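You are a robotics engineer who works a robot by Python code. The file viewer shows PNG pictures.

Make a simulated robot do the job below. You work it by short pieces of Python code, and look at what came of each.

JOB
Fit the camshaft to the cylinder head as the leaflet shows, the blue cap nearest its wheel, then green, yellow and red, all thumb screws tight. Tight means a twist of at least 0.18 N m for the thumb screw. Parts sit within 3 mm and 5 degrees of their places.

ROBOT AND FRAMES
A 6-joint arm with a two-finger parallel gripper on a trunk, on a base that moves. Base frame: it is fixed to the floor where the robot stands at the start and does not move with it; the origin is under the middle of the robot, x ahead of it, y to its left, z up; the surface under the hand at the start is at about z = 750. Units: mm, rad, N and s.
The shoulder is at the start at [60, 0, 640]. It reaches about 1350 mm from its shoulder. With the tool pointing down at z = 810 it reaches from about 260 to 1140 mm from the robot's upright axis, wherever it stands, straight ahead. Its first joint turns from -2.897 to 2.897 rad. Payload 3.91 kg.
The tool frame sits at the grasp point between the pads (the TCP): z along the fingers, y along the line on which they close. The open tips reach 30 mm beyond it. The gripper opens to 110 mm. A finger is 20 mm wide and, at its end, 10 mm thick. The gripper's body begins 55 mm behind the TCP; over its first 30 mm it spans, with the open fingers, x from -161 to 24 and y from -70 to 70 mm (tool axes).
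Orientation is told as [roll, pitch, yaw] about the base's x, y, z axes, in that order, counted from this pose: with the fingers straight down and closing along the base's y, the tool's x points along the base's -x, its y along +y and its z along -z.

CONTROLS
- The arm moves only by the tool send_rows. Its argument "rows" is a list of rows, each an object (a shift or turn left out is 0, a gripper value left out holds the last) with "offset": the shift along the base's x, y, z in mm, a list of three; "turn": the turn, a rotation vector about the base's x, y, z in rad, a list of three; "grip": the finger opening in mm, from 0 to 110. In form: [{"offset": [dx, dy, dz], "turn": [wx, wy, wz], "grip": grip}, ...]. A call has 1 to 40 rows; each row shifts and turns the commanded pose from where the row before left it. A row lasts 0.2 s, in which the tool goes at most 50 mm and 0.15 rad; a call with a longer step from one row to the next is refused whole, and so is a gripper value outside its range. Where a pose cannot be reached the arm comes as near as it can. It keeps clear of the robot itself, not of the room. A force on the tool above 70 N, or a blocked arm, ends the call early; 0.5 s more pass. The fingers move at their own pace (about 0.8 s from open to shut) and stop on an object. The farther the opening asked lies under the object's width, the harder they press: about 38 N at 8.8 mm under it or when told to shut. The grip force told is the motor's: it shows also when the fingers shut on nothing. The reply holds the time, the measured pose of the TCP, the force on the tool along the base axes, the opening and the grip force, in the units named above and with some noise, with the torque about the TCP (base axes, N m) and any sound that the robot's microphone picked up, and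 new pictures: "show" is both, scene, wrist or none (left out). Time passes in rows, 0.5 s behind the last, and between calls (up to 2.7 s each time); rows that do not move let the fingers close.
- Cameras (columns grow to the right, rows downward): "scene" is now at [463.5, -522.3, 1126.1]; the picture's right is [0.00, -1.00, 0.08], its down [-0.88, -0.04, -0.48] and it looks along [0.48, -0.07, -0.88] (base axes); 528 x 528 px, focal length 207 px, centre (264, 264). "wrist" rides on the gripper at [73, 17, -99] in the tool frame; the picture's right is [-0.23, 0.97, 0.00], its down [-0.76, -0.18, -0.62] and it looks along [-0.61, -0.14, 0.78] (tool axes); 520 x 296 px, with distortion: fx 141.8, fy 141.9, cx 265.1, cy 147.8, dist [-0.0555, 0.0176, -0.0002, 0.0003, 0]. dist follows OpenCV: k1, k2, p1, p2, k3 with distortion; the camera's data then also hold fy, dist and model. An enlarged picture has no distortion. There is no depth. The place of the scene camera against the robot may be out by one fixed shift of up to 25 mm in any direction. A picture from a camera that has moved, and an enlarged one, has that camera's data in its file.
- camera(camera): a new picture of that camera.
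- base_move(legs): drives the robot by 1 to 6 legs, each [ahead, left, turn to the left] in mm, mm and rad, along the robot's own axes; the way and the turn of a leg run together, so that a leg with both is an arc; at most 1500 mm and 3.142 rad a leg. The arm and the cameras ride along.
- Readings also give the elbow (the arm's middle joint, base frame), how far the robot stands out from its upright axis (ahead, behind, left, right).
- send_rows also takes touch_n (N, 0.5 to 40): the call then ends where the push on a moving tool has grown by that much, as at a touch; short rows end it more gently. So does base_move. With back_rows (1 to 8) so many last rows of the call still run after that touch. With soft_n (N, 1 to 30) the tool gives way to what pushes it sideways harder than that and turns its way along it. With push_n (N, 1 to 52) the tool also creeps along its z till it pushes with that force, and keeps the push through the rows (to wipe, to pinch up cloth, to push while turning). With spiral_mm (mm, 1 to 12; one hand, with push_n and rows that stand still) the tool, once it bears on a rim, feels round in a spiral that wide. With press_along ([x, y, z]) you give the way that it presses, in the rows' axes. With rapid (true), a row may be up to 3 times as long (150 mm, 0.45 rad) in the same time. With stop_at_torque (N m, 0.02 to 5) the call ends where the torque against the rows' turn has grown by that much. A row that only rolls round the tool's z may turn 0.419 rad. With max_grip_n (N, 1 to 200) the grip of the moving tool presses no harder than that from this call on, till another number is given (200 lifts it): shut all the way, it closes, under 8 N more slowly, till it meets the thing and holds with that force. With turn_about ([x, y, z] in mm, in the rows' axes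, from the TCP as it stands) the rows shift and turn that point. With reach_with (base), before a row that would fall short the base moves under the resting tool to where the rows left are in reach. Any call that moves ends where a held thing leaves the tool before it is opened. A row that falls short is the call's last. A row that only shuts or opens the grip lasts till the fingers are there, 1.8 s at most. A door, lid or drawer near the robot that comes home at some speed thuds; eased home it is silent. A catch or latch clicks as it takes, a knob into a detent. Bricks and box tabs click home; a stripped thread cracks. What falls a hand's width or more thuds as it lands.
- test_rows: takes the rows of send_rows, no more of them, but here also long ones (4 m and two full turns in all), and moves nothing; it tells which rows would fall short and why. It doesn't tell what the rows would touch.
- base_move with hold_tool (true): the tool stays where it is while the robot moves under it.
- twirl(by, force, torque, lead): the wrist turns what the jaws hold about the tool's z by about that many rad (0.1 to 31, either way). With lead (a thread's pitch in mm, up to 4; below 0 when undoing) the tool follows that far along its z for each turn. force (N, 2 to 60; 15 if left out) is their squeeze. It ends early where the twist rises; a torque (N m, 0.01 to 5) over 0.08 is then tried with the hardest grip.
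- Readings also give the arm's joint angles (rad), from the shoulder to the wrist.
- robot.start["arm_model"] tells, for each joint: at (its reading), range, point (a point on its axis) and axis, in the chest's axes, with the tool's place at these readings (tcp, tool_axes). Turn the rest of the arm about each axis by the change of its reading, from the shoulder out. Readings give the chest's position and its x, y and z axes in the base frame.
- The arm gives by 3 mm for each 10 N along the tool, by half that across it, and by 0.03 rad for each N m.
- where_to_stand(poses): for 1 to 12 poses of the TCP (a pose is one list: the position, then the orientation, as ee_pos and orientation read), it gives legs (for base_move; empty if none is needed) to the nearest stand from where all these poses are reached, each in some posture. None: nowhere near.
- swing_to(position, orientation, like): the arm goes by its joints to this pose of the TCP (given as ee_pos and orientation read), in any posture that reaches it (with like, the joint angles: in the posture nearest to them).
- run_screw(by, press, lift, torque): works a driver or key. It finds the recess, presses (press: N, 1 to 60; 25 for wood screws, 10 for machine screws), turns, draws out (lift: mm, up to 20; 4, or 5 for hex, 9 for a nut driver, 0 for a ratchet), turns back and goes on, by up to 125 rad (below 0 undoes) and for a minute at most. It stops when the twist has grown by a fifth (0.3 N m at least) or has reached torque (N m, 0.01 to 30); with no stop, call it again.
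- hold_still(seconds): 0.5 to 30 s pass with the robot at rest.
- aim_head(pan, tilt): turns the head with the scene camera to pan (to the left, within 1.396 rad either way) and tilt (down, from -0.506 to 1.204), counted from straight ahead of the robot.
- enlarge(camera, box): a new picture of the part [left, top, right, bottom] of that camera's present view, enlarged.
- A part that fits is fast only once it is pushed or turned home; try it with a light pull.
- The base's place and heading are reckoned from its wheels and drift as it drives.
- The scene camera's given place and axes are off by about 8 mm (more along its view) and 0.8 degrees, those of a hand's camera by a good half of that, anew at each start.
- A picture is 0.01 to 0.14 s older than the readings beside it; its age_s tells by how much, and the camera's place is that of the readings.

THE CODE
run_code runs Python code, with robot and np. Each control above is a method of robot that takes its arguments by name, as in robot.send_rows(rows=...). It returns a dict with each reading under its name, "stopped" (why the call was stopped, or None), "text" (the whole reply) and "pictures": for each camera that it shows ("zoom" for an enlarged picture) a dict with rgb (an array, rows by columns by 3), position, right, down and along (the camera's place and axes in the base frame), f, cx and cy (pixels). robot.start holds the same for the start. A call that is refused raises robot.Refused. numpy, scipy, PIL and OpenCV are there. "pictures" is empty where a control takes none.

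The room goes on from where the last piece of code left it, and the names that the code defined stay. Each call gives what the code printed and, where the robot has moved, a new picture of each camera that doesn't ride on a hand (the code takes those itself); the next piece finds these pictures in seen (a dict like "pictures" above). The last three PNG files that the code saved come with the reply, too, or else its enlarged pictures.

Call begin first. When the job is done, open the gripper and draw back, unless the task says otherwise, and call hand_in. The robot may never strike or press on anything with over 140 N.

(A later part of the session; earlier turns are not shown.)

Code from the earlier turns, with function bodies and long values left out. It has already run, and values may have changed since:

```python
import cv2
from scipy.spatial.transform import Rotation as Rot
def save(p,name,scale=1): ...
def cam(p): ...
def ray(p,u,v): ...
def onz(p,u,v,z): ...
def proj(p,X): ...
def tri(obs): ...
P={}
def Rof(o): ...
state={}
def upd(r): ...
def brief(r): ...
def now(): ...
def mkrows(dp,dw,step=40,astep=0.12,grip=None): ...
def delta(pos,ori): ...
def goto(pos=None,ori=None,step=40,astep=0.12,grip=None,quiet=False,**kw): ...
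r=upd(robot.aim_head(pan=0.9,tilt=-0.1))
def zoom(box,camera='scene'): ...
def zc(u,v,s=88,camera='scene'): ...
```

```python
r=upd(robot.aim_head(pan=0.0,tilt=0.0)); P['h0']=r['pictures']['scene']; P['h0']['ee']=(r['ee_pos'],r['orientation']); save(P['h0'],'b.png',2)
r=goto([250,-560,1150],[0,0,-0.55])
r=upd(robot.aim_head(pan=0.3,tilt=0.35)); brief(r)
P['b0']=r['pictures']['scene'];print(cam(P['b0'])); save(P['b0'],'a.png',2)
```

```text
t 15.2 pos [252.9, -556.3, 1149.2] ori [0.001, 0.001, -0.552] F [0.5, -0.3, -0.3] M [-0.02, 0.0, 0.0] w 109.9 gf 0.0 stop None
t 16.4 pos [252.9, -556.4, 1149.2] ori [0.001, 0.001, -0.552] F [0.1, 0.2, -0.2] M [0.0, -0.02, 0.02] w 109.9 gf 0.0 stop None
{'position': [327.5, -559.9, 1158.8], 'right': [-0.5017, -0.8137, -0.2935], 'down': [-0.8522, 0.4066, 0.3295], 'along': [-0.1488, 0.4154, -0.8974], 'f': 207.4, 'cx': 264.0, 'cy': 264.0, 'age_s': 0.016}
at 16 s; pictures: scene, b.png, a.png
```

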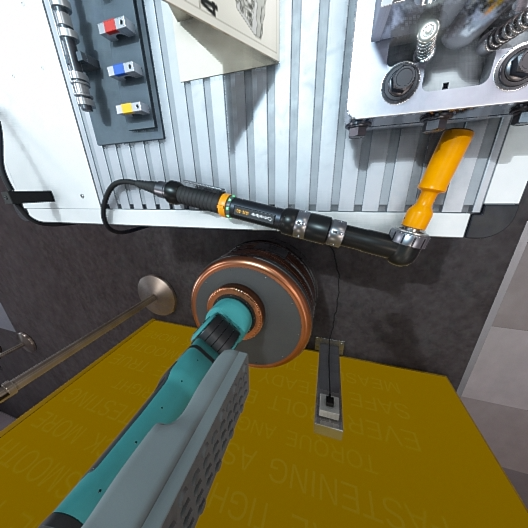

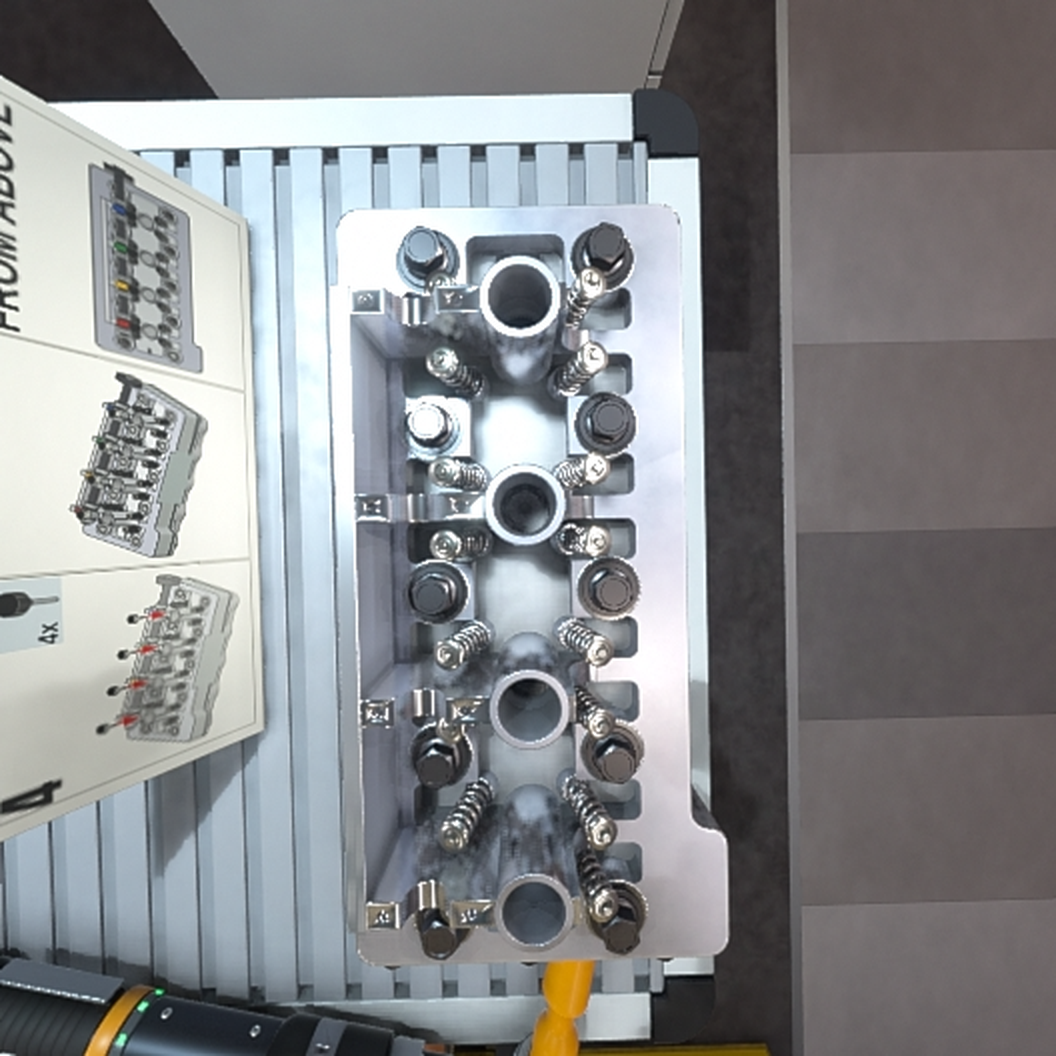

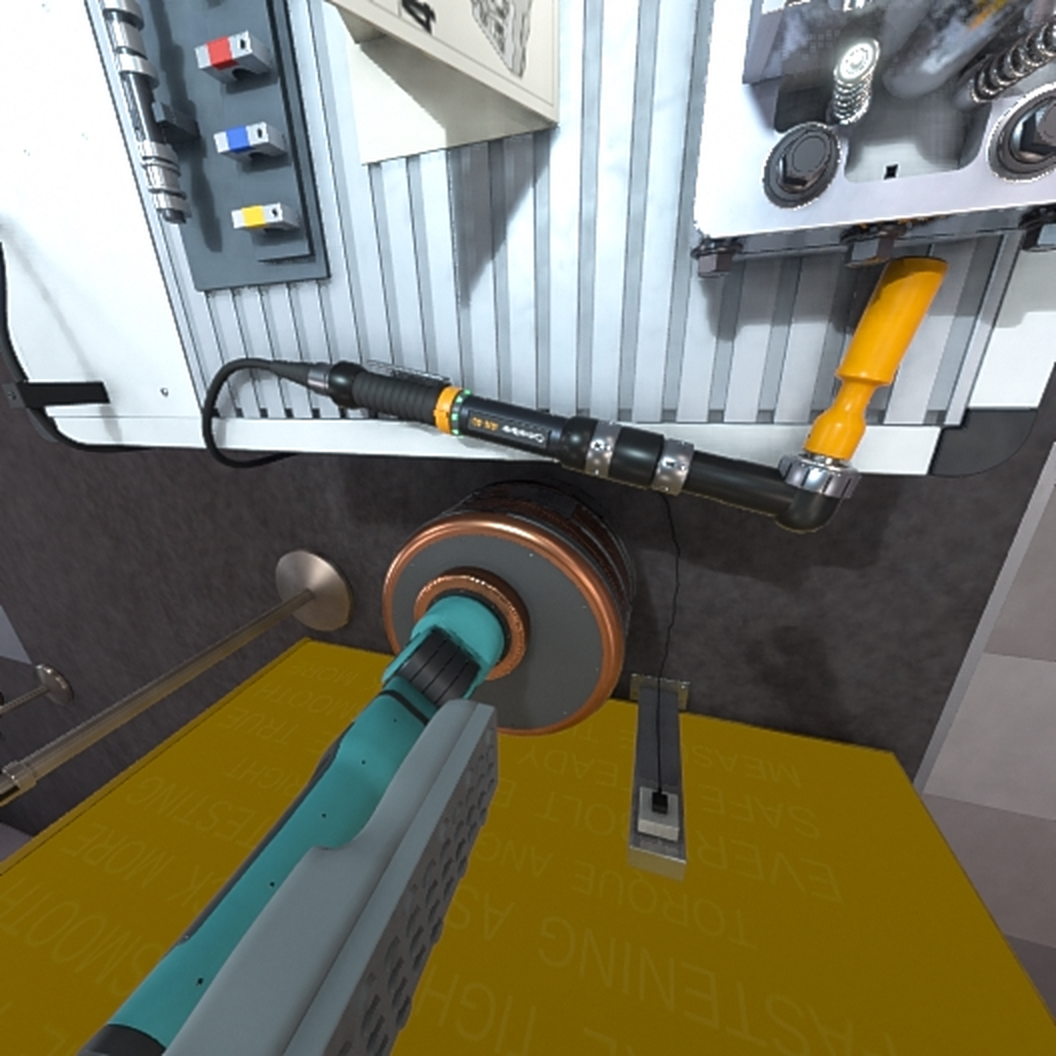

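```python
TH=-0.55
def uv(X,th=None):
    th=TH if th is None else th
    X=np.array(X,float);c,s=np.cos(th),np.sin(th)
    return np.round([c*X[0]+s*X[1],-s*X[0]+c*X[1],X[2]],1)
p=P['b0']
for n,(u,v,z) in dict(cab1=(668,500,0),cab2=(678,560,0),cab3=(670,640,0),post=(660,688,0),edgeL=(200,452,750),edgeR=(900,472,750),wallL=(305,642,0),wallR=(890,752,0),stan=(312,590,0),nut=(800,530,770),basefront=(530,482,30),baseR=(634,590,30)).items():
    print(n,uv(onz(p,u/2,v/2,z)))
print('leaf BL',*[ (uv(x[0]),x[1]) for x in [tri([(P['b0'],557/2,123/2),(P['h0'],264/2,728/2),(P['s4'],323/2,688/2),(P['l0'],817/2,803/2),(P['s3'],287,251)])]])
print('leaf BR',*[ (uv(x[0]),x[1]) for x in [tri([(P['h0'],247/2,217/2),(P['s4'],382/2,333/2),(P['l0'],773/2,299/2)])]])
print('leaf TL',*[ (uv(x[0]),x[1]) for x in [tri([(P['s0'],158,165),(P['s3'],201,139),(P['l0'],421/2,846/2)])]])
print('leaf TR',*[ (uv(x[0]),x[1]) for x in [tri([(P['s0'],332,38),(P['s4'],26/2,66/2),(P['l0'],428/2,266/2)])]])
for i,(a,b) in enumerate([((534,911),(529,789)),((529,708),(538,646)),((524,504),(548,518)),((520,296),(557,403))]):
    x=tri([(P['h0'],a[0]/2,a[1]/2),(P['s4'],b[0]/2,b[1]/2)]);print('tube',i,uv(x[0]),x[1])
```

```text
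cab1 [ 251.8 -351.2    0. ]
cab2 [  77.5 -397.3    0. ]
cab3 [-191. -405.    0.]
post [-376.7 -394.6    0. ]
edgeL [476.1 285.5 750. ]
edgeR [ 497.4 -498.7  750. ]
wallL [-500.7 1056.3    0. ]
wallR [ -441.5 -1032.2     0. ]
stan [-233.3  959.4    0. ]
nut [ 446.8 -431.5  770. ]
basefront [282.4  35.   30. ]
baseR [ -21.1 -285.    30. ]
leaf BL (array([ 767. , -198.3,  738. ]), array([3.9, 3.5, 1.9, 5.1, 7.3]))
leaf BR (array([1193.5, -188.2,  740. ]), array([2.3, 6.4, 4.8]))
leaf TL (array([ 760.8,  -49.9, 1002.6]), array([1.3, 3.5, 2.2]))
leaf TR (array([1186.3,  -38.2, 1003.9]), array([0.8, 1.1, 1. ]))
tube 0 [ 745.2 -424.9  878.1] [0.2 0.2]
tube 1 [ 844.9 -421.9  877. ] [1. 1.]
tube 2 [ 945.9 -419.5  882.8] [1.1 1.1]
tube 3 [1085.7 -417.6  813.8] [1.2 1.2]
at 16 s; pictures: none, as the robot has not moved
```

```python
r=upd(robot.aim_head(pan=0.0,tilt=0.0))
r=upd(robot.base_move(legs=[[0,0,-0.55],[120,-10,0]],hold_tool=True)); print(r['text'])
```

```text
clock: 25.5
ee_pos: [255.4, -556.5, 1149.8]
orientation: [-0.001, 0.004, -0.54]
wrist_force: [0.6, -0.2, -0.1]
moment: [-0.03, -0.01, -0.03]
grip_width: 109.9
grasp_force: 0.1
joint angles: [0.808, -0.194, 0.0, 1.616, -0.003, 1.719, -0.801]
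elbow: [132.6, -37.4, 1231.5]
robot x, y, heading: [97.9, -70.1, -0.534]
stands out: [510.0, 305.0, 305.0, 409.0]
chest position: [149.9, -100.2, 638.7]
chest axes: [[0.8612, -0.5083, -0.0017], [0.5083, 0.8612, 0.0008], [0.0011, -0.0015, 1.0]]
head pan, tilt: [0.0, -0.002]
at 26 s; pictures: scene
```

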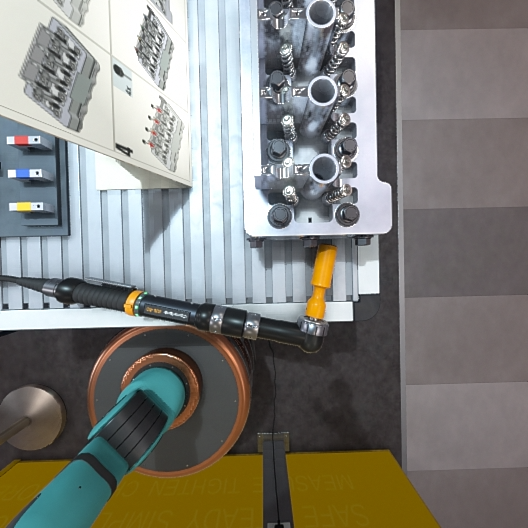

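```python
TH=-0.53
def XY(u,v,z):
    c,s=np.cos(TH),np.sin(TH); return np.array([c*u-s*v,s*u+c*v,z],float)
def snap(name=None,camera='scene',n=1):
    r=now()
    p=robot.camera(camera=camera)['pictures'][camera]
    p['ee']=(r['ee_pos'],r['orientation']); p['q']=r['joint angles']; p['head']=r['head pan, tilt']
    if name: P[name]=p
    return p
r=goto(XY(600,-200,1120),[0,0,TH])
r=goto(XY(830,130,1100),[0,0,TH])
p=snap('t0'); print(cam(p)); save(p,'a.png',2)
```

```text
t 27.5 pos [416.2, -473.4, 1122.8] ori [0.002, 0.001, -0.532] F [-0.3, -0.3, 0.7] M [-0.01, -0.01, -0.02] w 109.9 gf 0.0 stop None
t 30.3 pos [783.0, -307.9, 1095.4] ori [-0.002, -0.003, -0.532] F [0.1, 0.0, -0.3] M [0.03, 0.02, 0.04] w 109.9 gf 0.0 stop None
{'position': [877.6, -363.2, 1100.2], 'right': [-0.5072, -0.8618, 0.0023], 'down': [-0.8618, 0.5072, -0.0054], 'along': [0.0035, -0.0047, -1.0], 'f': 207.4, 'cx': 264.0, 'cy': 264.0, 'age_s': 0.028, 'ee': ([782.3, -307.3, 1095.0], [-0.002, -0.005, -0.532]), 'q': [-0.218, 0.12, 0.0, 1.388, -0.003, 1.627, 0.216], 'head': [0.0, -0.002]}
at 31 s; pictures: scene, a.png
```

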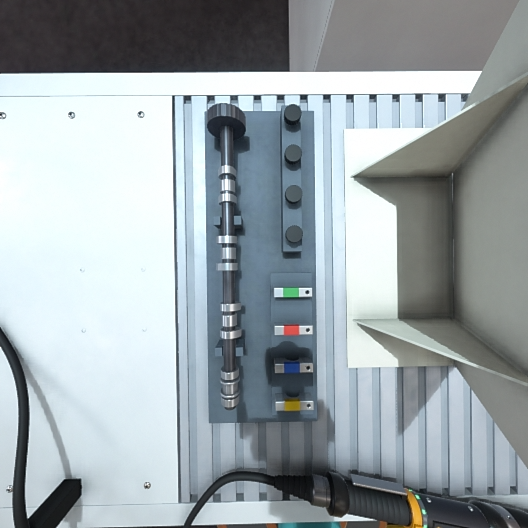

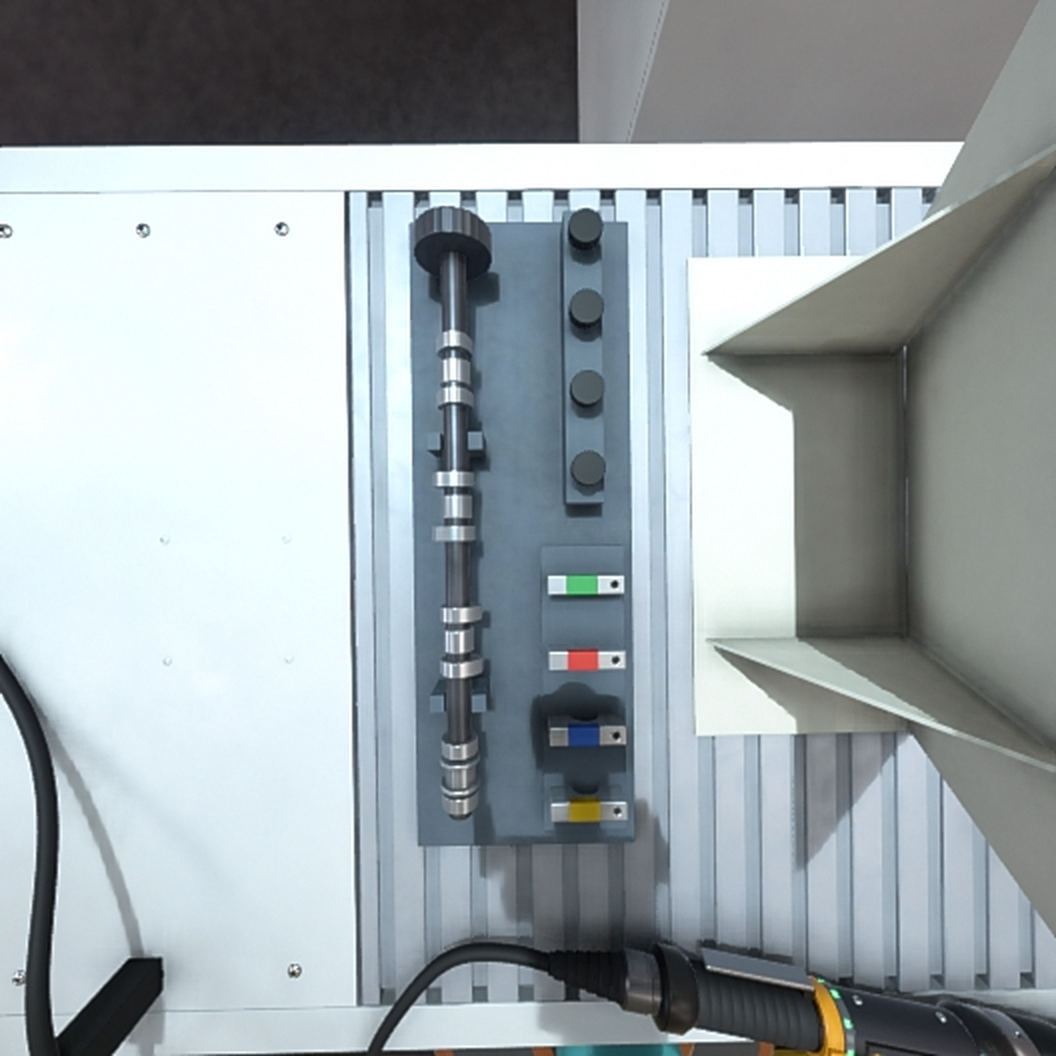

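```python
for i in range(5):
    p=snap(); print(p['ee'],p['position'],p['along'],p['right'])
z=zc(292,350,140); save(z,'a.png',2); print(cam(z))
z=zc(230,375,88); save(z,'b.png',2)
z=zc(292,215,88); save(z,'c.png',2)
```

```text
([782.2, -307.4, 1095.0], [-0.002, -0.005, -0.532]) [ 877.5 -363.3 1100.2] [ 0.0035 -0.0047 -1.    ] [-0.5073 -0.8618  0.0023]
([782.2, -307.4, 1095.0], [-0.002, -0.005, -0.532]) [ 877.5 -363.3 1100.2] [ 0.0035 -0.0047 -1.    ] [-0.5073 -0.8618  0.0023]
([782.2, -307.4, 1095.0], [-0.002, -0.005, -0.532]) [ 877.5 -363.3 1100.2] [ 0.0035 -0.0047 -1.    ] [-0.5073 -0.8618  0.0023]
([782.2, -307.4, 1095.0], [-0.002, -0.005, -0.532]) [ 877.5 -363.3 1100.2] [ 0.0035 -0.0047 -1.    ] [-0.5073 -0.8618  0.0023]
([782.2, -307.4, 1095.0], [-0.002, -0.005, -0.532]) [ 877.5 -363.3 1100.2] [ 0.0035 -0.0047 -1.    ] [-0.5073 -0.8618  0.0023]
{'position': [877.5, -363.3, 1100.2], 'right': [-0.5073, -0.8618, 0.0023], 'down': [-0.8618, 0.5073, -0.0054], 'along': [0.0035, -0.0047, -1.0], 'f': 782.1, 'cx': 158.4, 'cy': -60.3, 'age_s': 0.035}
at 33 s; pictures: scene, a.png, b.png, c.png
```

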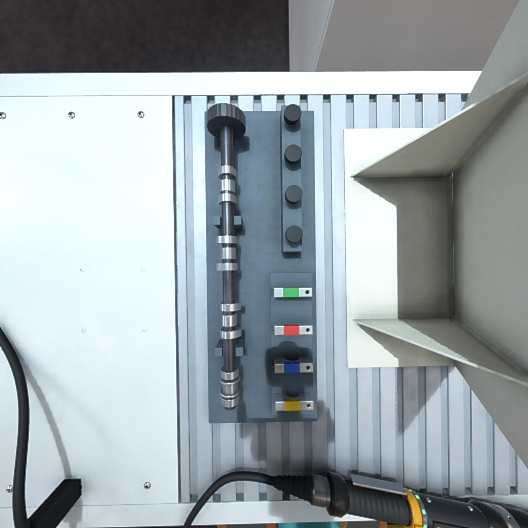

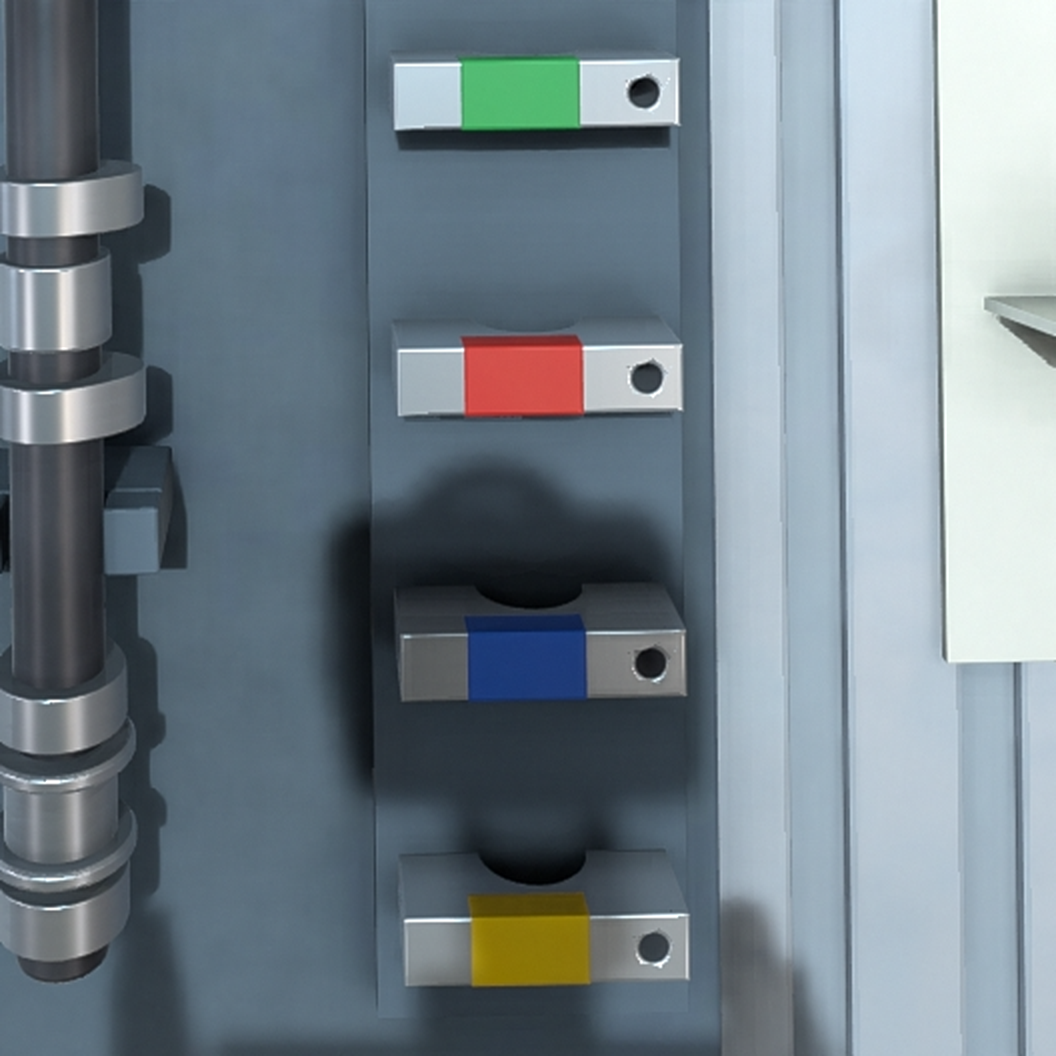

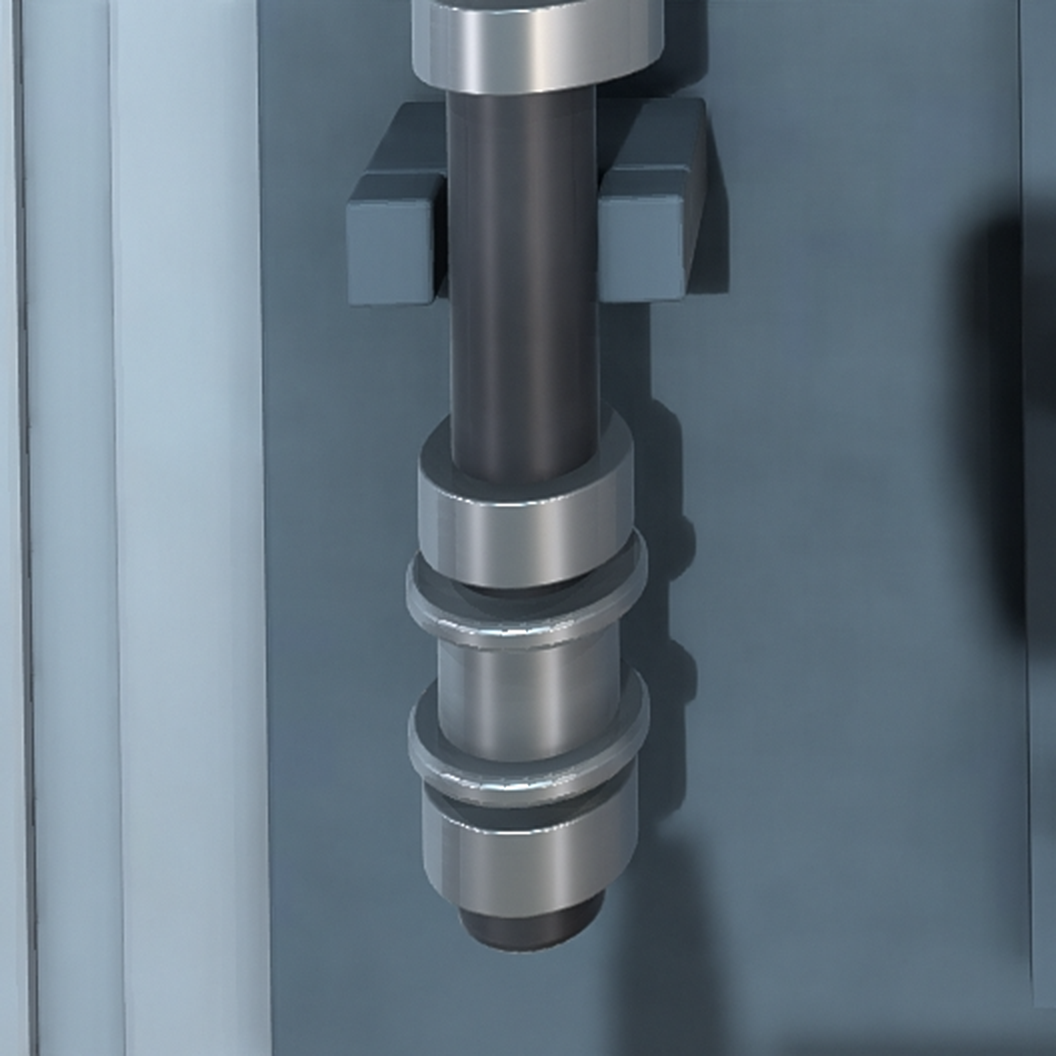

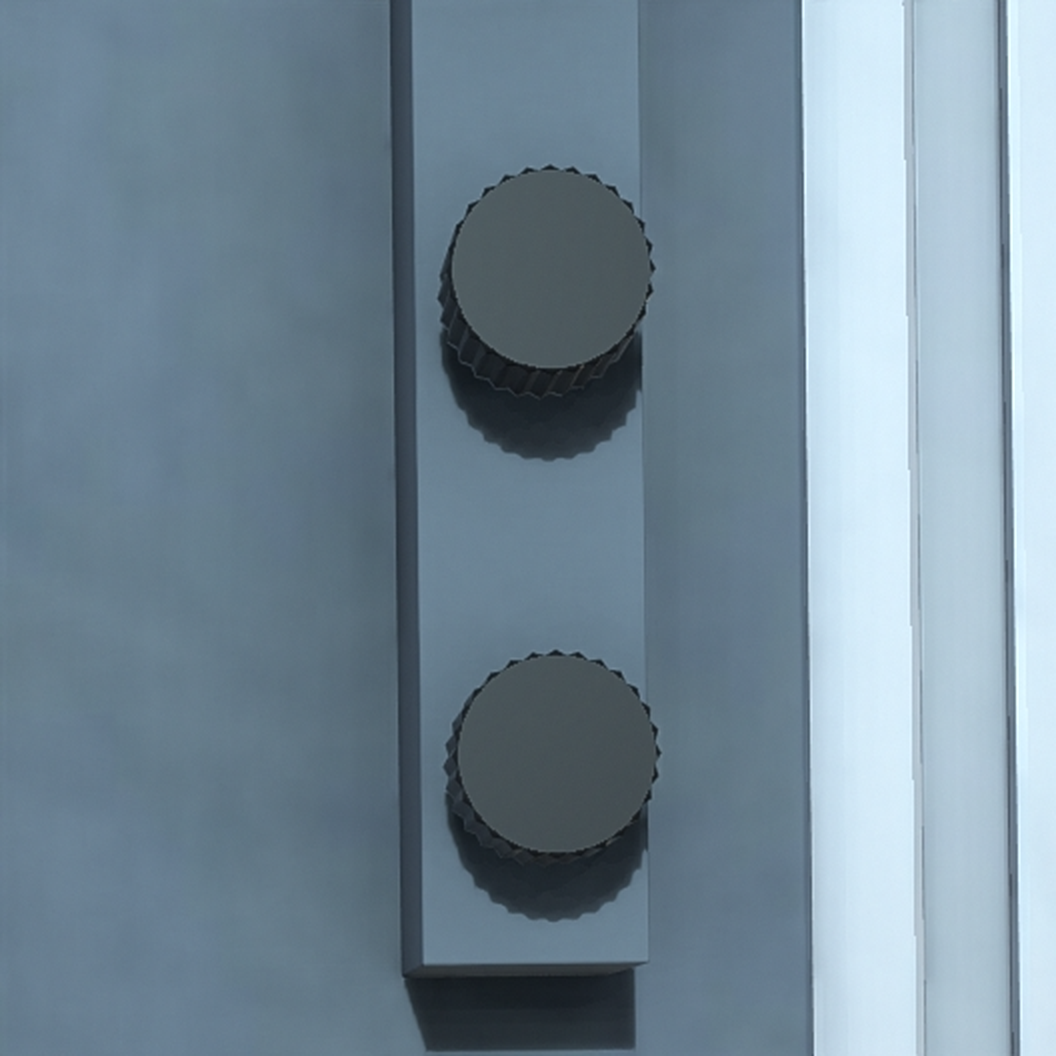

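```python
from scipy.optimize import least_squares
from scipy import ndimage as ndi
def ortho(p,c,half,res=0.1,ax=None):
    # picture resampled on a plane through c; cols along ax[0], rows along ax[1] (default: -v, -u)
    if ax is None: ax=(XY(0,-1,0),XY(-1,0,0))
    hx,hy=(half,half) if np.isscalar(half) else half
    gx=np.arange(-hx,hx+1e-6,res);gy=np.arange(-hy,hy+1e-6,res)
    A,B=np.meshgrid(gx,gy)
    X=np.array(c,float)+A[...,None]*ax[0]+B[...,None]*ax[1]
    q=proj(p,X.reshape(-1,3)).reshape(A.shape+(2,)).astype(np.float32)-0.5
    return cv2.remap(p['rgb'],q[...,0],q[...,1],cv2.INTER_CUBIC)
def zoomat(p,X,camera='scene',s=None):
    # p: present full view (raw). zoom round the point X
    W,H=(528,528) if camera=='scene' else (520,296)
    s=s or 88
    u,v=proj(p,X)
    if not(5<u<W-5 and 5<v<H-5) or (np.array(X)-p['position'])@p['along']<=0: return None
    u0=int(np.clip(round(u-s/2),0,W-s));v0=int(np.clip(round(v-s/2),0,H-s))
    z=zoom([u0,v0,u0+s,v0+s],camera)
    for k in('ee','q','head'):
        if k in p: z[k]=p[k]
    z['cam']=camera
    return z
def ringfit(img,res,r0,search,sign=0,tol=0.7):
    g=cv2.GaussianBlur(np.log(img.astype(np.float32).mean(2)+12),(0,0),max(1.0,0.12/res))
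    gx=cv2.Sobel(g,cv2.CV_32F,1,0,ksize=3)/8;gy=cv2.Sobel(g,cv2.CV_32F,0,1,ksize=3)/8
    n=int(r0/res+6);yy,xx=np.mgrid[-n:n+1,-n:n+1].astype(np.float32);rr=np.hypot(xx,yy)+1e-6
    w=np.exp(-((rr-r0/res)/(0.25/res))**2)
    m=np.hypot(gx,gy);sc=1/(m+0.01)
    S=cv2.filter2D(gx*sc,-1,w*xx/rr)+cv2.filter2D(gy*sc,-1,w*yy/rr)
    S=S*sign if sign else np.abs(S)
    H,W=S.shape;Y,X=np.mgrid[:H,:W]
    S[np.hypot(X-(W-1)/2,Y-(H-1)/2)>search/res]=-1e9
    cy,cx=np.unravel_index(S.argmax(),S.shape);c=np.array([cx,cy,r0/res],float)
    for it in range(3):
        a=np.linspace(0,2*np.pi,90,endpoint=False);t=tol if it==0 else tol*0.6
        rs=c[2]+np.arange(-t/res,t/res,0.25)
        xs=c[0]+np.cos(a)[:,None]*rs;ys=c[1]+np.sin(a)[:,None]*rs
        d=ndi.map_coordinates(gx,[ys,xs],order=1)*np.cos(a)[:,None]+ndi.map_coordinates(gy,[ys,xs],order=1)*np.sin(a)[:,None]
        d=d*sign if sign else np.abs(d)
        k=d.argmax(1);px=xs[np.arange(90),k];py=ys[np.arange(90),k]
        f=least_squares(lambda q:np.hypot(px-q[0],py-q[1])-q[2],c,loss='cauchy',f_scale=0.08/res);c=f.x
    return c,np.median(np.abs(f.fun))*res
def findring(z,X,r0,search,sign=0,res=0.1,tol=0.7):
    half=r0+search+2
    im=ortho(z,X,half,res)
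    c,e=ringfit(im,res,r0,search,sign,tol)
    Y=np.array(X)+(c[0]*res-half)*XY(0,-1,0)+(c[1]*res-half)*XY(-1,0,0)
    vis=im.copy();cv2.circle(vis,(int(c[0]*16),int(c[1]*16)),int(c[2]*16),(255,0,0),1,cv2.LINE_AA,4)
    return Y,c[2]*res,e,vis
def sheet(ims,name,cols=4,size=260):
    ims=[cv2.resize(i,(size,size),interpolation=cv2.INTER_AREA) for i in ims]
    while len(ims)%cols: ims.append(np.zeros_like(ims[0]))
    save(np.vstack([np.hstack(ims[i:i+cols]) for i in range(0,len(ims),cols)]),name)
r=goto(XY(720,180,1080),[0,0,TH]); p=snap('t1'); save(p,'a.png',2)
```

```text
t 35.1 pos [713.7, -210.1, 1082.2] ori [-0.005, 0.003, -0.533] F [0.8, -0.6, -0.3] M [-0.03, 0.01, 0.0] w 109.9 gf 0.0 stop None
at 36 s; pictures: scene, a.png
```

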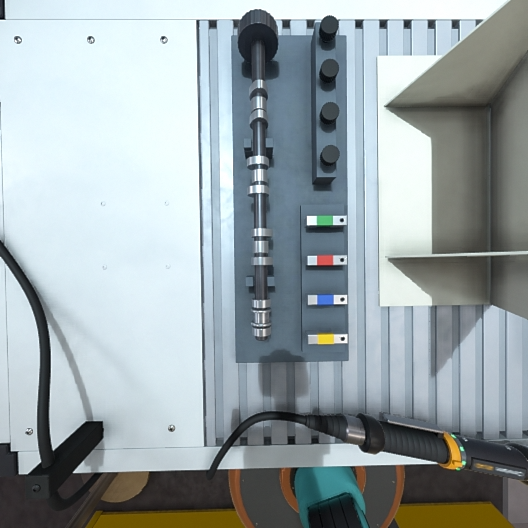

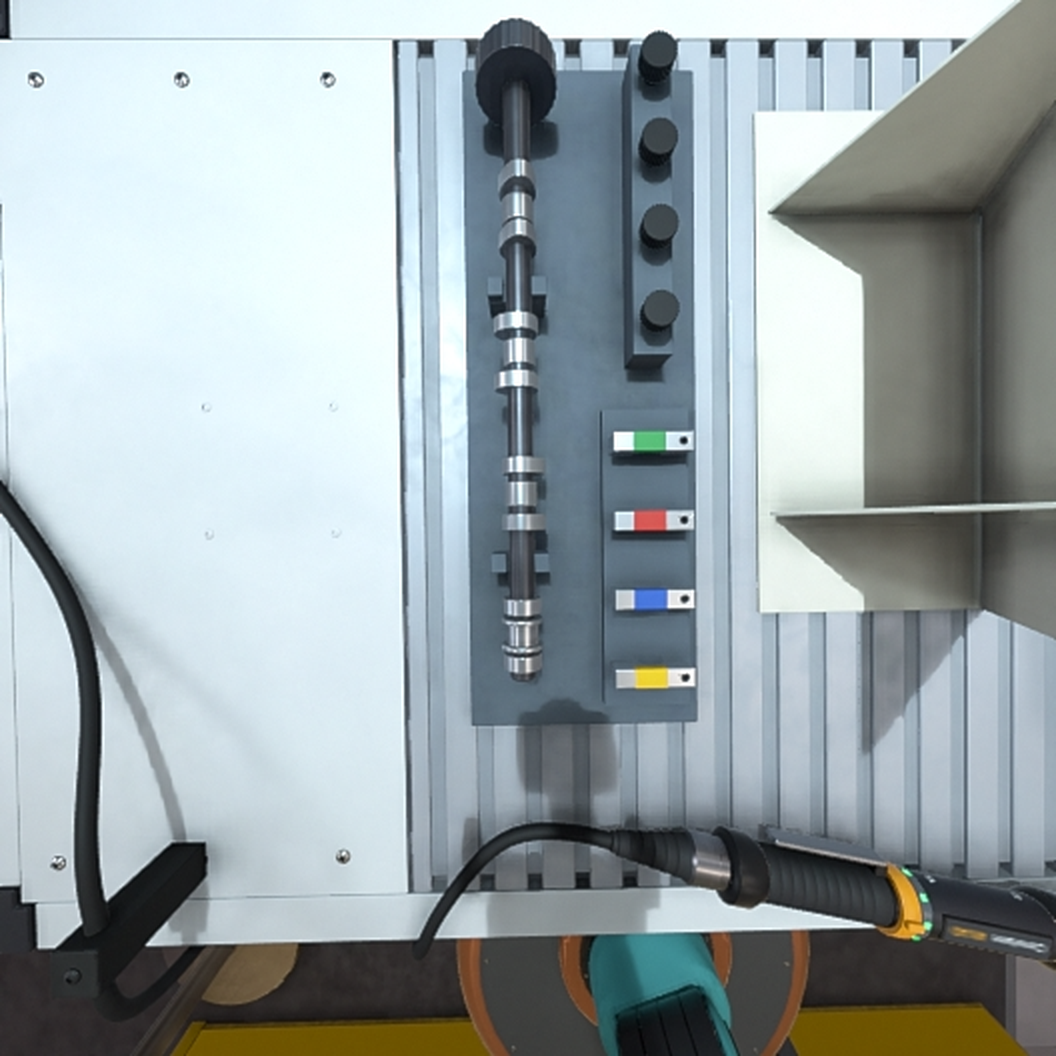

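```python
pairs={'s1':((589,468),(661,309)),'s2':((587,387),(660,222)),'s3':((586,307),(659,136)),'s4':((585,227),(658,49)),
'hG':((614,584),(684,440)),'hR':((615,660),(684,520)),'hB':((616,735),(685,599)),'hY':((617,811),(686,678)),
'tA':((281,229),(327,79)),'tB':((294,970),(343,856))}
F={}
for k,(a,b) in pairs.items():
    X,e=tri([(P['t0'],a[0]/2,a[1]/2),(P['t1'],b[0]/2,b[1]/2)]);F[k]=X;print(k,uv(X),e)
print('post',uv(tri([(P['t0'],162/2,959/2),(P['t1'],206/2,843/2)])[0]), uv(onz(P['t1'],72/2,976/2,900)))
R0s={'s':11.7,'h':3.4,'t':5}
p=P['t1'];ims=[]
for k,X in F.items():
    z=zoomat(p,X)
    Y,rr,e,vis=findring(z,X,R0s[k[0]],3,sign={'s':0,'h':1,'t':1}[k[0]]);ims.append(vis);print(k,uv(Y),round(rr,2),round(e,3))
sheet(ims,'a.png')
```

```text
s1 [987.   83.6 790.8] [0.4 0.4]
s2 [1046.6   85.3  793.7] [0.5 0.5]
s3 [1105.1   86.3  795.5] [0.3 0.3]
s4 [1162.5   87.5  798.1] [0. 0.]
hG [897.9  61.  773.2] [0.9 0.9]
hR [837.6  60.3 771.5] [0.7 0.7]
hB [777.7  59.2 770.3] [0.9 0.9]
hY [717.7  58.7 770.8] [0.9 0.9]
tA [1202.7  343.3  740.9] [0.1 0.1]
tB [549.8 337.7 728.6] [0.7 0.7]
post [564.6 451.5 732.8] [632.5 381.9 900. ]
s1 [987.9  82.6 790.8] 12.46 0.056
s2 [1046.6   84.   793.7] 12.41 0.056
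s3 [1105.4   85.   795.5] 12.44 0.077
s4 [1162.8   86.3  798.1] 12.34 0.093
hG [897.1  60.2 773.2] 3.16 0.031
hR [837.2  59.2 771.5] 3.17 0.043
hB [777.   58.3 770.3] 3.17 0.045
hY [717.2  58.2 770.8] 3.17 0.045
tA [1201.2  341.4  740.9] 5.12 0.296
tB [549.7 335.6 728.6] 4.92 0.18
at 36 s; pictures: a.png
```

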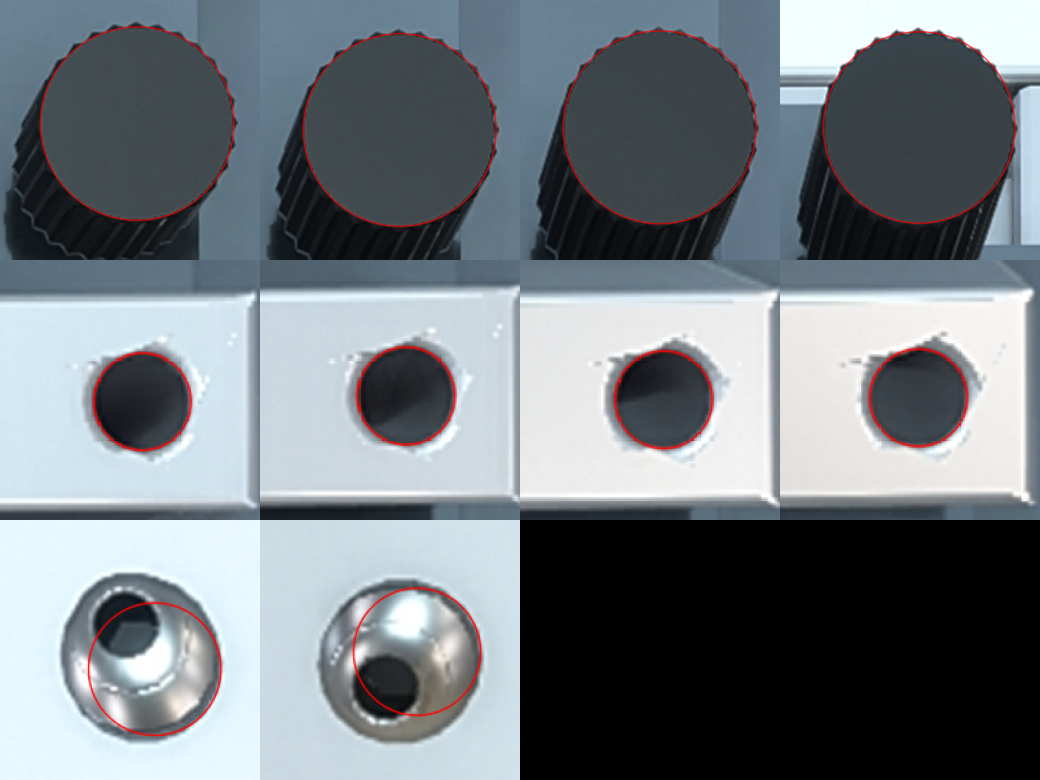

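```python
F.pop('tA');F.pop('tB')
R0s={'s':12.4,'h':3.17}
CAL={'scene':np.zeros(6),'wrist':np.zeros(6)}
def fix(p,c=None):
    camn=p.get('cam') or ('wrist' if 'dist' in p else 'scene')
    c=CAL[camn] if c is None else c
    R=np.stack([p['right'],p['down'],p['along']],1)
    U,_,Vt=np.linalg.svd(R);R=U@Vt
    Rn=R@Rot.from_rotvec(c[3:6]).as_matrix()
    q=dict(p);q['position']=p['position']+R@c[:3];q['right'],q['down'],q['along']=Rn.T
    return q
OBS=[]
def observe(name,camera='scene',search=4,feats=None,show=None,maxe=0.13):
    p=snap(name,camera);pf=fix(p);ims=[];out=[]
    for k,X in F.items():
        if feats and k not in feats: continue
        z=zoomat(pf,X,camera,s=88 if camera=='scene' else 60)
        if z is None: continue
        zf=fix(z)
        Y,rr,e,vis=findring(zf,X,R0s[k[0]],search,sign={'s':0,'h':1}[k[0]]);ims.append(vis)
        ok=e<maxe and abs(rr/R0s[k[0]]-1)<(0.05 if k[0]=='s' else 0.1)
        out.append(f"{k}:{np.round(uv(Y)-uv(X),1)[:2]} r{rr:.2f} e{e:.2f}{'' if ok else ' X'}")
        if ok: OBS.append(dict(view=name,k=k,z={kk:vv for kk,vv in z.items() if kk!='rgb'},px=proj(zf,Y)))
    print(name,' | '.join(out))
    return ims
def bundle(verbose=True):
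    keys=list(F)
    def res(x,raw=False):
        out=[]
        for o in OBS:
            c=x[:6] if o['z']['cam']=='scene' else x[6:12]
            z=fix(o['z'],c);X=x[12+3*keys.index(o['k']):][:3]
            d=np.linalg.norm(X-z['position'])
            out+=list((proj(z,X)-o['px'])/z['f']*((X-z['position'])@z['along']))
        if raw: return np.array(out).reshape(-1,2)
        sg=np.array([8,8,8,.014,.014,.014]*2)
        return np.r_[out,0.3*x[:12]/sg]
    x0=np.r_[CAL['scene'],CAL['wrist'],np.concatenate([F[k] for k in keys])]
    f=least_squares(res,x0,loss='soft_l1',f_scale=0.5,x_scale=np.r_[[1,1,1,.003,.003,.003]*2,np.ones(3*len(keys))])
    CAL['scene'],CAL['wrist']=f.x[:6],f.x[6:12]
    for i,k in enumerate(keys):F[k]=f.x[12+3*i:15+3*i]
    e=res(f.x,True)
    if verbose:
        print('cal',np.round(CAL['scene'],4),np.round(CAL['wrist'],4),'rms',np.sqrt((e**2).mean()))
        for vname in dict.fromkeys(o['view'] for o in OBS):
            m=np.array([o['view']==vname for o in OBS]);print('  ',vname,m.sum(),np.round(e[m].mean(0),2),np.round(e[m].std(0),2))
        for k in keys:print('  ',k,uv(F[k]))
observe('c0')
goto(XY(830,130,1090),[0,0,TH],quiet=True);observe('c1')
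goto(XY(860,80,1090),[0,0,TH+0.6],quiet=True);observe('c2',search=7);bundle(False)
goto(XY(900,60,1090),[0,0,TH+1.4],quiet=True);observe('c3',search=7);bundle(False)
goto(XY(980,100,1090),[0,0,TH+2.3],quiet=True);ims=observe('c4',search=7);bundle()
sheet(ims,'a.png')
brief(state['r'])
```

```text
c0 s1:[ 1. -1.] r12.56 e0.09 | s2:[ 0.1 -1.3] r12.49 e0.10 | s3:[ 0.4 -1.3] r12.46 e0.09 | s4:[ 0.4 -1.2] r12.39 e0.10 | hG:[-0.7 -0.8] r3.15 e0.04 | hR:[-0.4 -1.1] r3.17 e0.03 | hB:[-0.7 -0.8] r3.17 e0.04 | hY:[-0.4 -0.5] r3.17 e0.03
c1 s1:[0.5 0.4] r12.51 e0.08 | s2:[ 0.3 -0.3] r12.46 e0.08 | s3:[ 0.9 -0.5] r12.42 e0.10 | s4:[-4.3  0.4] r12.59 e0.24 X | hG:[-0.2  0.2] r3.14 e0.04 | hR:[0. 0.] r3.18 e0.03 | hB:[-0.3  0.4] r3.18 e0.03 | hY:[0.4 0.5] r3.14 e0.05
c2 s1:[-2.3  3.8] r12.44 e0.07 | s2:[-6.5 -0.2] r12.53 e0.24 X | s3:[-2.3  3.2] r12.33 e0.08 | s4:[-2.1  3. ] r12.21 e0.08 | hG:[-2.9  3.8] r3.15 e0.04 | hR:[-2.8  3.6] r3.18 e0.03 | hB:[-3.3  3.8] r3.17 e0.04 | hY:[-3.1  3.8] r3.16 e0.03
c3 s1:[-0.1  0. ] r12.45 e0.08 | s2:[-0.1  0. ] r12.45 e0.08 | s3:[-0.2  0.1] r12.45 e0.09 | s4:[-0.2  0.2] r12.44 e0.08 | hG:[0.  0.1] r3.16 e0.03 | hR:[-0.1  0.1] r3.18 e0.03 | hB:[-0.1  0.1] r3.19 e0.03 | hY:[-0.2  0. ] r3.17 e0.03
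c4 s1:[0. 0.] r12.46 e0.08 | s2:[ 0.  -0.1] r12.48 e0.09 | s3:[0.1 0. ] r12.48 e0.08 | s4:[0.2 0. ] r12.49 e0.08 | hG:[0. 0.] r3.16 e0.03 | hR:[0. 0.] r3.18 e0.02 | hB:[-0.1  0. ] r3.18 e0.03 | hY:[0.  0.1] r3.17 e0.03
cal [ 0.403   3.8    -1.4471 -0.0101  0.0074 -0.0066] [ 0.  0. -0. -0.  0. -0.] rms 0.025572845272484157
   c0 8 [-0.01  0.  ] [0.02 0.01]
   c1 7 [ 0.01 -0.  ] [0.03 0.03]
   c2 7 [-0.02  0.  ] [0.01 0.03]
   c3 8 [0.02 0.01] [0.02 0.02]
   c4 8 [-0.01 -0.01] [0.02 0.02]
   s1 [980.8  81.7 793.5]
   s2 [1040.7   82.8  793.5]
   s3 [1100.7   83.8  793.5]
   s4 [1160.7   84.9  793.5]
   hG [891.   57.8 774.6]
   hR [831.1  56.8 774.4]
   hB [771.1  55.7 774.3]
   hY [711.1  54.7 774.4]
t 44.7 pos [894.9, -409.0, 1090.8] ori [-0.008, 0.001, 1.772] F [-0.1, -1.0, -0.4] M [0.03, 0.0, -0.01] w 109.9 gf 0.1 stop None
   ['mean force: [-0.36, -0.12, 0.3]']
at 45 s; pictures: scene, a.png
```

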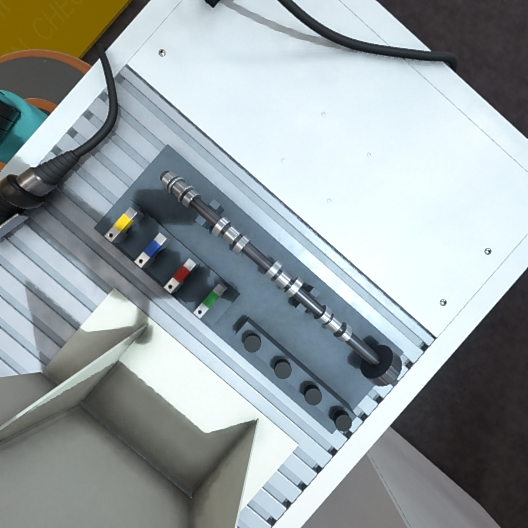

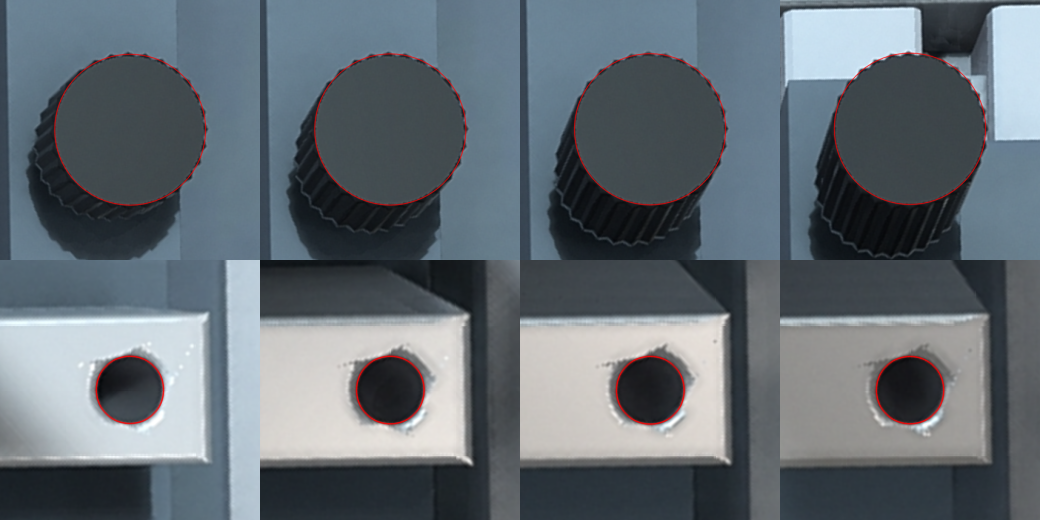

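```python
observe('w4','wrist',search=7)
goto(XY(900,150,1080),[0,0,TH+1.2],quiet=True)
observe('w5','wrist',search=7)
upd(robot.aim_head(pan=0,tilt=0.35));observe('c5')
goto(XY(760,150,1060),[0,0,TH],quiet=True)
upd(robot.aim_head(pan=0,tilt=-0.5));observe('c6')
upd(robot.aim_head(pan=-0.6,tilt=-0.2));observe('c7')
upd(robot.aim_head(pan=0.5,tilt=0));observe('c8')
upd(robot.aim_head(pan=0,tilt=0))
bundle()
for k in ['c0','c1','c2','c3','c4','w4','w5']:
    p=P[k];R=Rof(p['ee'][1]);print(k,np.round(R.T@(p['position']-p['ee'][0]),2),np.round(R.T@p['along'],4),np.round(R.T@p['right'],4))
save(P['w5'],'a.png',2)
```

```text
w4 s1:[ 2.6 -2.7] r12.63 e0.13 X | s2:[ 2.6 -2.2] r12.77 e0.13 | s3:[ 2.1 -2. ] r12.67 e0.14 X | s4:[ 1.9 -1.6] r12.79 e0.12 | hG:[4.9 0.1] r3.12 e0.07 | hR:[ 2.8 -0.3] r3.13 e0.05 | hB:[ 0.8 -0.6] r3.13 e0.07 | hY:[-0.9 -1.1] r2.96 e0.10
w5 s1:[-1.8 -6.5] r12.58 e0.18 X | s2:[-1.9 -6.5] r12.55 e0.17 X | s3:[-2.  -5.9] r12.49 e0.18 X | s4:[-2.2 -5.8] r12.39 e0.12 | hG:[-2.8 -4.3] r3.21 e0.16 X | hR:[-5.4 -3.1] r3.46 e0.12
c5 s1:[-0.7 -1.5] r12.46 e0.08 | s2:[-0.5 -1.5] r12.46 e0.08 | s3:[-0.5 -1.5] r12.47 e0.08 | s4:[-0.4 -1.5] r12.47 e0.08 | hG:[-0.6 -1.4] r3.15 e0.03 | hR:[-0.8 -1.5] r3.15 e0.05 | hB:[-0.8 -1.5] r3.16 e0.03 | hY:[-0.9 -1.5] r3.10 e0.05
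c6 s1:[ 2.1 -0.3] r12.47 e0.07 | s2:[ 2.3 -0.3] r12.50 e0.09 | s3:[ 2.4 -0.3] r12.52 e0.09 | s4:[ 2.4 -0.3] r12.50 e0.09 | hG:[ 2.  -0.3] r3.21 e0.03 | hR:[ 1.8 -0.4] r3.22 e0.03
c7 s1:[ 0.8 -2.4] r12.46 e0.07 | s2:[ 1.  -2.5] r12.50 e0.09 | s3:[ 1.1 -2.5] r12.50 e0.09 | s4:[ 1.1 -2.5] r12.40 e0.08 | hG:[ 0.7 -2.6] r3.20 e0.03 | hR:[ 0.4 -2.7] r3.21 e0.03 | hB:[ 0.2 -2.6] r3.23 e0.03 | hY:[ 0.1 -2.6] r3.25 e0.02
c8 
cal [ 5.7570e-01  4.2126e+00 -5.9116e+00 -9.0000e-03  6.8000e-03 -5.5000e-03] [ 6.5203e+00  5.6819e+00  1.8800e-01  2.5000e-03 -5.8000e-03 -1.2200e-02] rms 0.5158205376186207
   c0 8 [-0.03 -0.02] [0.05 0.15]
   c1 7 [0.06 0.09] [0.11 0.08]
   c2 7 [-0.05  0.07] [0.15 0.07]
   c3 8 [-0.01 -0.03] [0.05 0.02]
   c4 8 [ 0.04 -0.05] [0.09 0.09]
   w4 6 [ 0.55 -0.29] [1.31 0.58]
   w5 2 [-1.79  1.33] [1.98 1.14]
   c5 8 [-0.02  0.02] [0.07 0.12]
   c6 6 [0.03 0.01] [0.02 0.06]
   c7 8 [-0.02 -0.06] [0.15 0.07]
   s1 [980.5  81.7 798.3]
   s2 [1040.    82.9  799.1]
   s3 [1100.2   83.8  798.6]
   s4 [1158.8   85.1  799.9]
   hG [890.9  57.9 779.2]
   hR [830.7  56.8 778.4]
   hB [770.9  55.8 778.7]
   hY [710.3  54.5 777.9]
c0 [-110.17    0.19   -3.43] [-5.e-04  2.e-04  1.e+00] [-1.4e-03 -1.0e+00  2.0e-04]
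c1 [-1.1062e+02  8.0000e-02 -5.4000e+00] [-2.e-04  9.e-04  1.e+00] [-1.e-03 -1.e+00  9.e-04]
c2 [-109.87    1.33   -4.47] [-1.6e-03 -7.0e-04  1.0e+00] [-1.7e-03 -1.0e+00 -7.0e-04]
c3 [-109.86   -0.71   -4.21] [-0.002  -0.0022  1.    ] [-2.0000e-04 -1.0001e+00 -2.2000e-03]
c4 [-110.11   -1.06   -4.5 ] [-7.e-04  8.e-04  1.e+00] [ 5.e-04 -1.e+00  8.e-04]
w4 [ 72.95  17.34 -98.67] [-0.6071 -0.1411  0.782 ] [-2.269e-01  9.739e-01 -4.000e-04]
w5 [ 73.19  16.44 -99.02] [-0.6079 -0.1388  0.7818] [-0.2264  0.974  -0.0032]
at 60 s; pictures: scene, a.png
```

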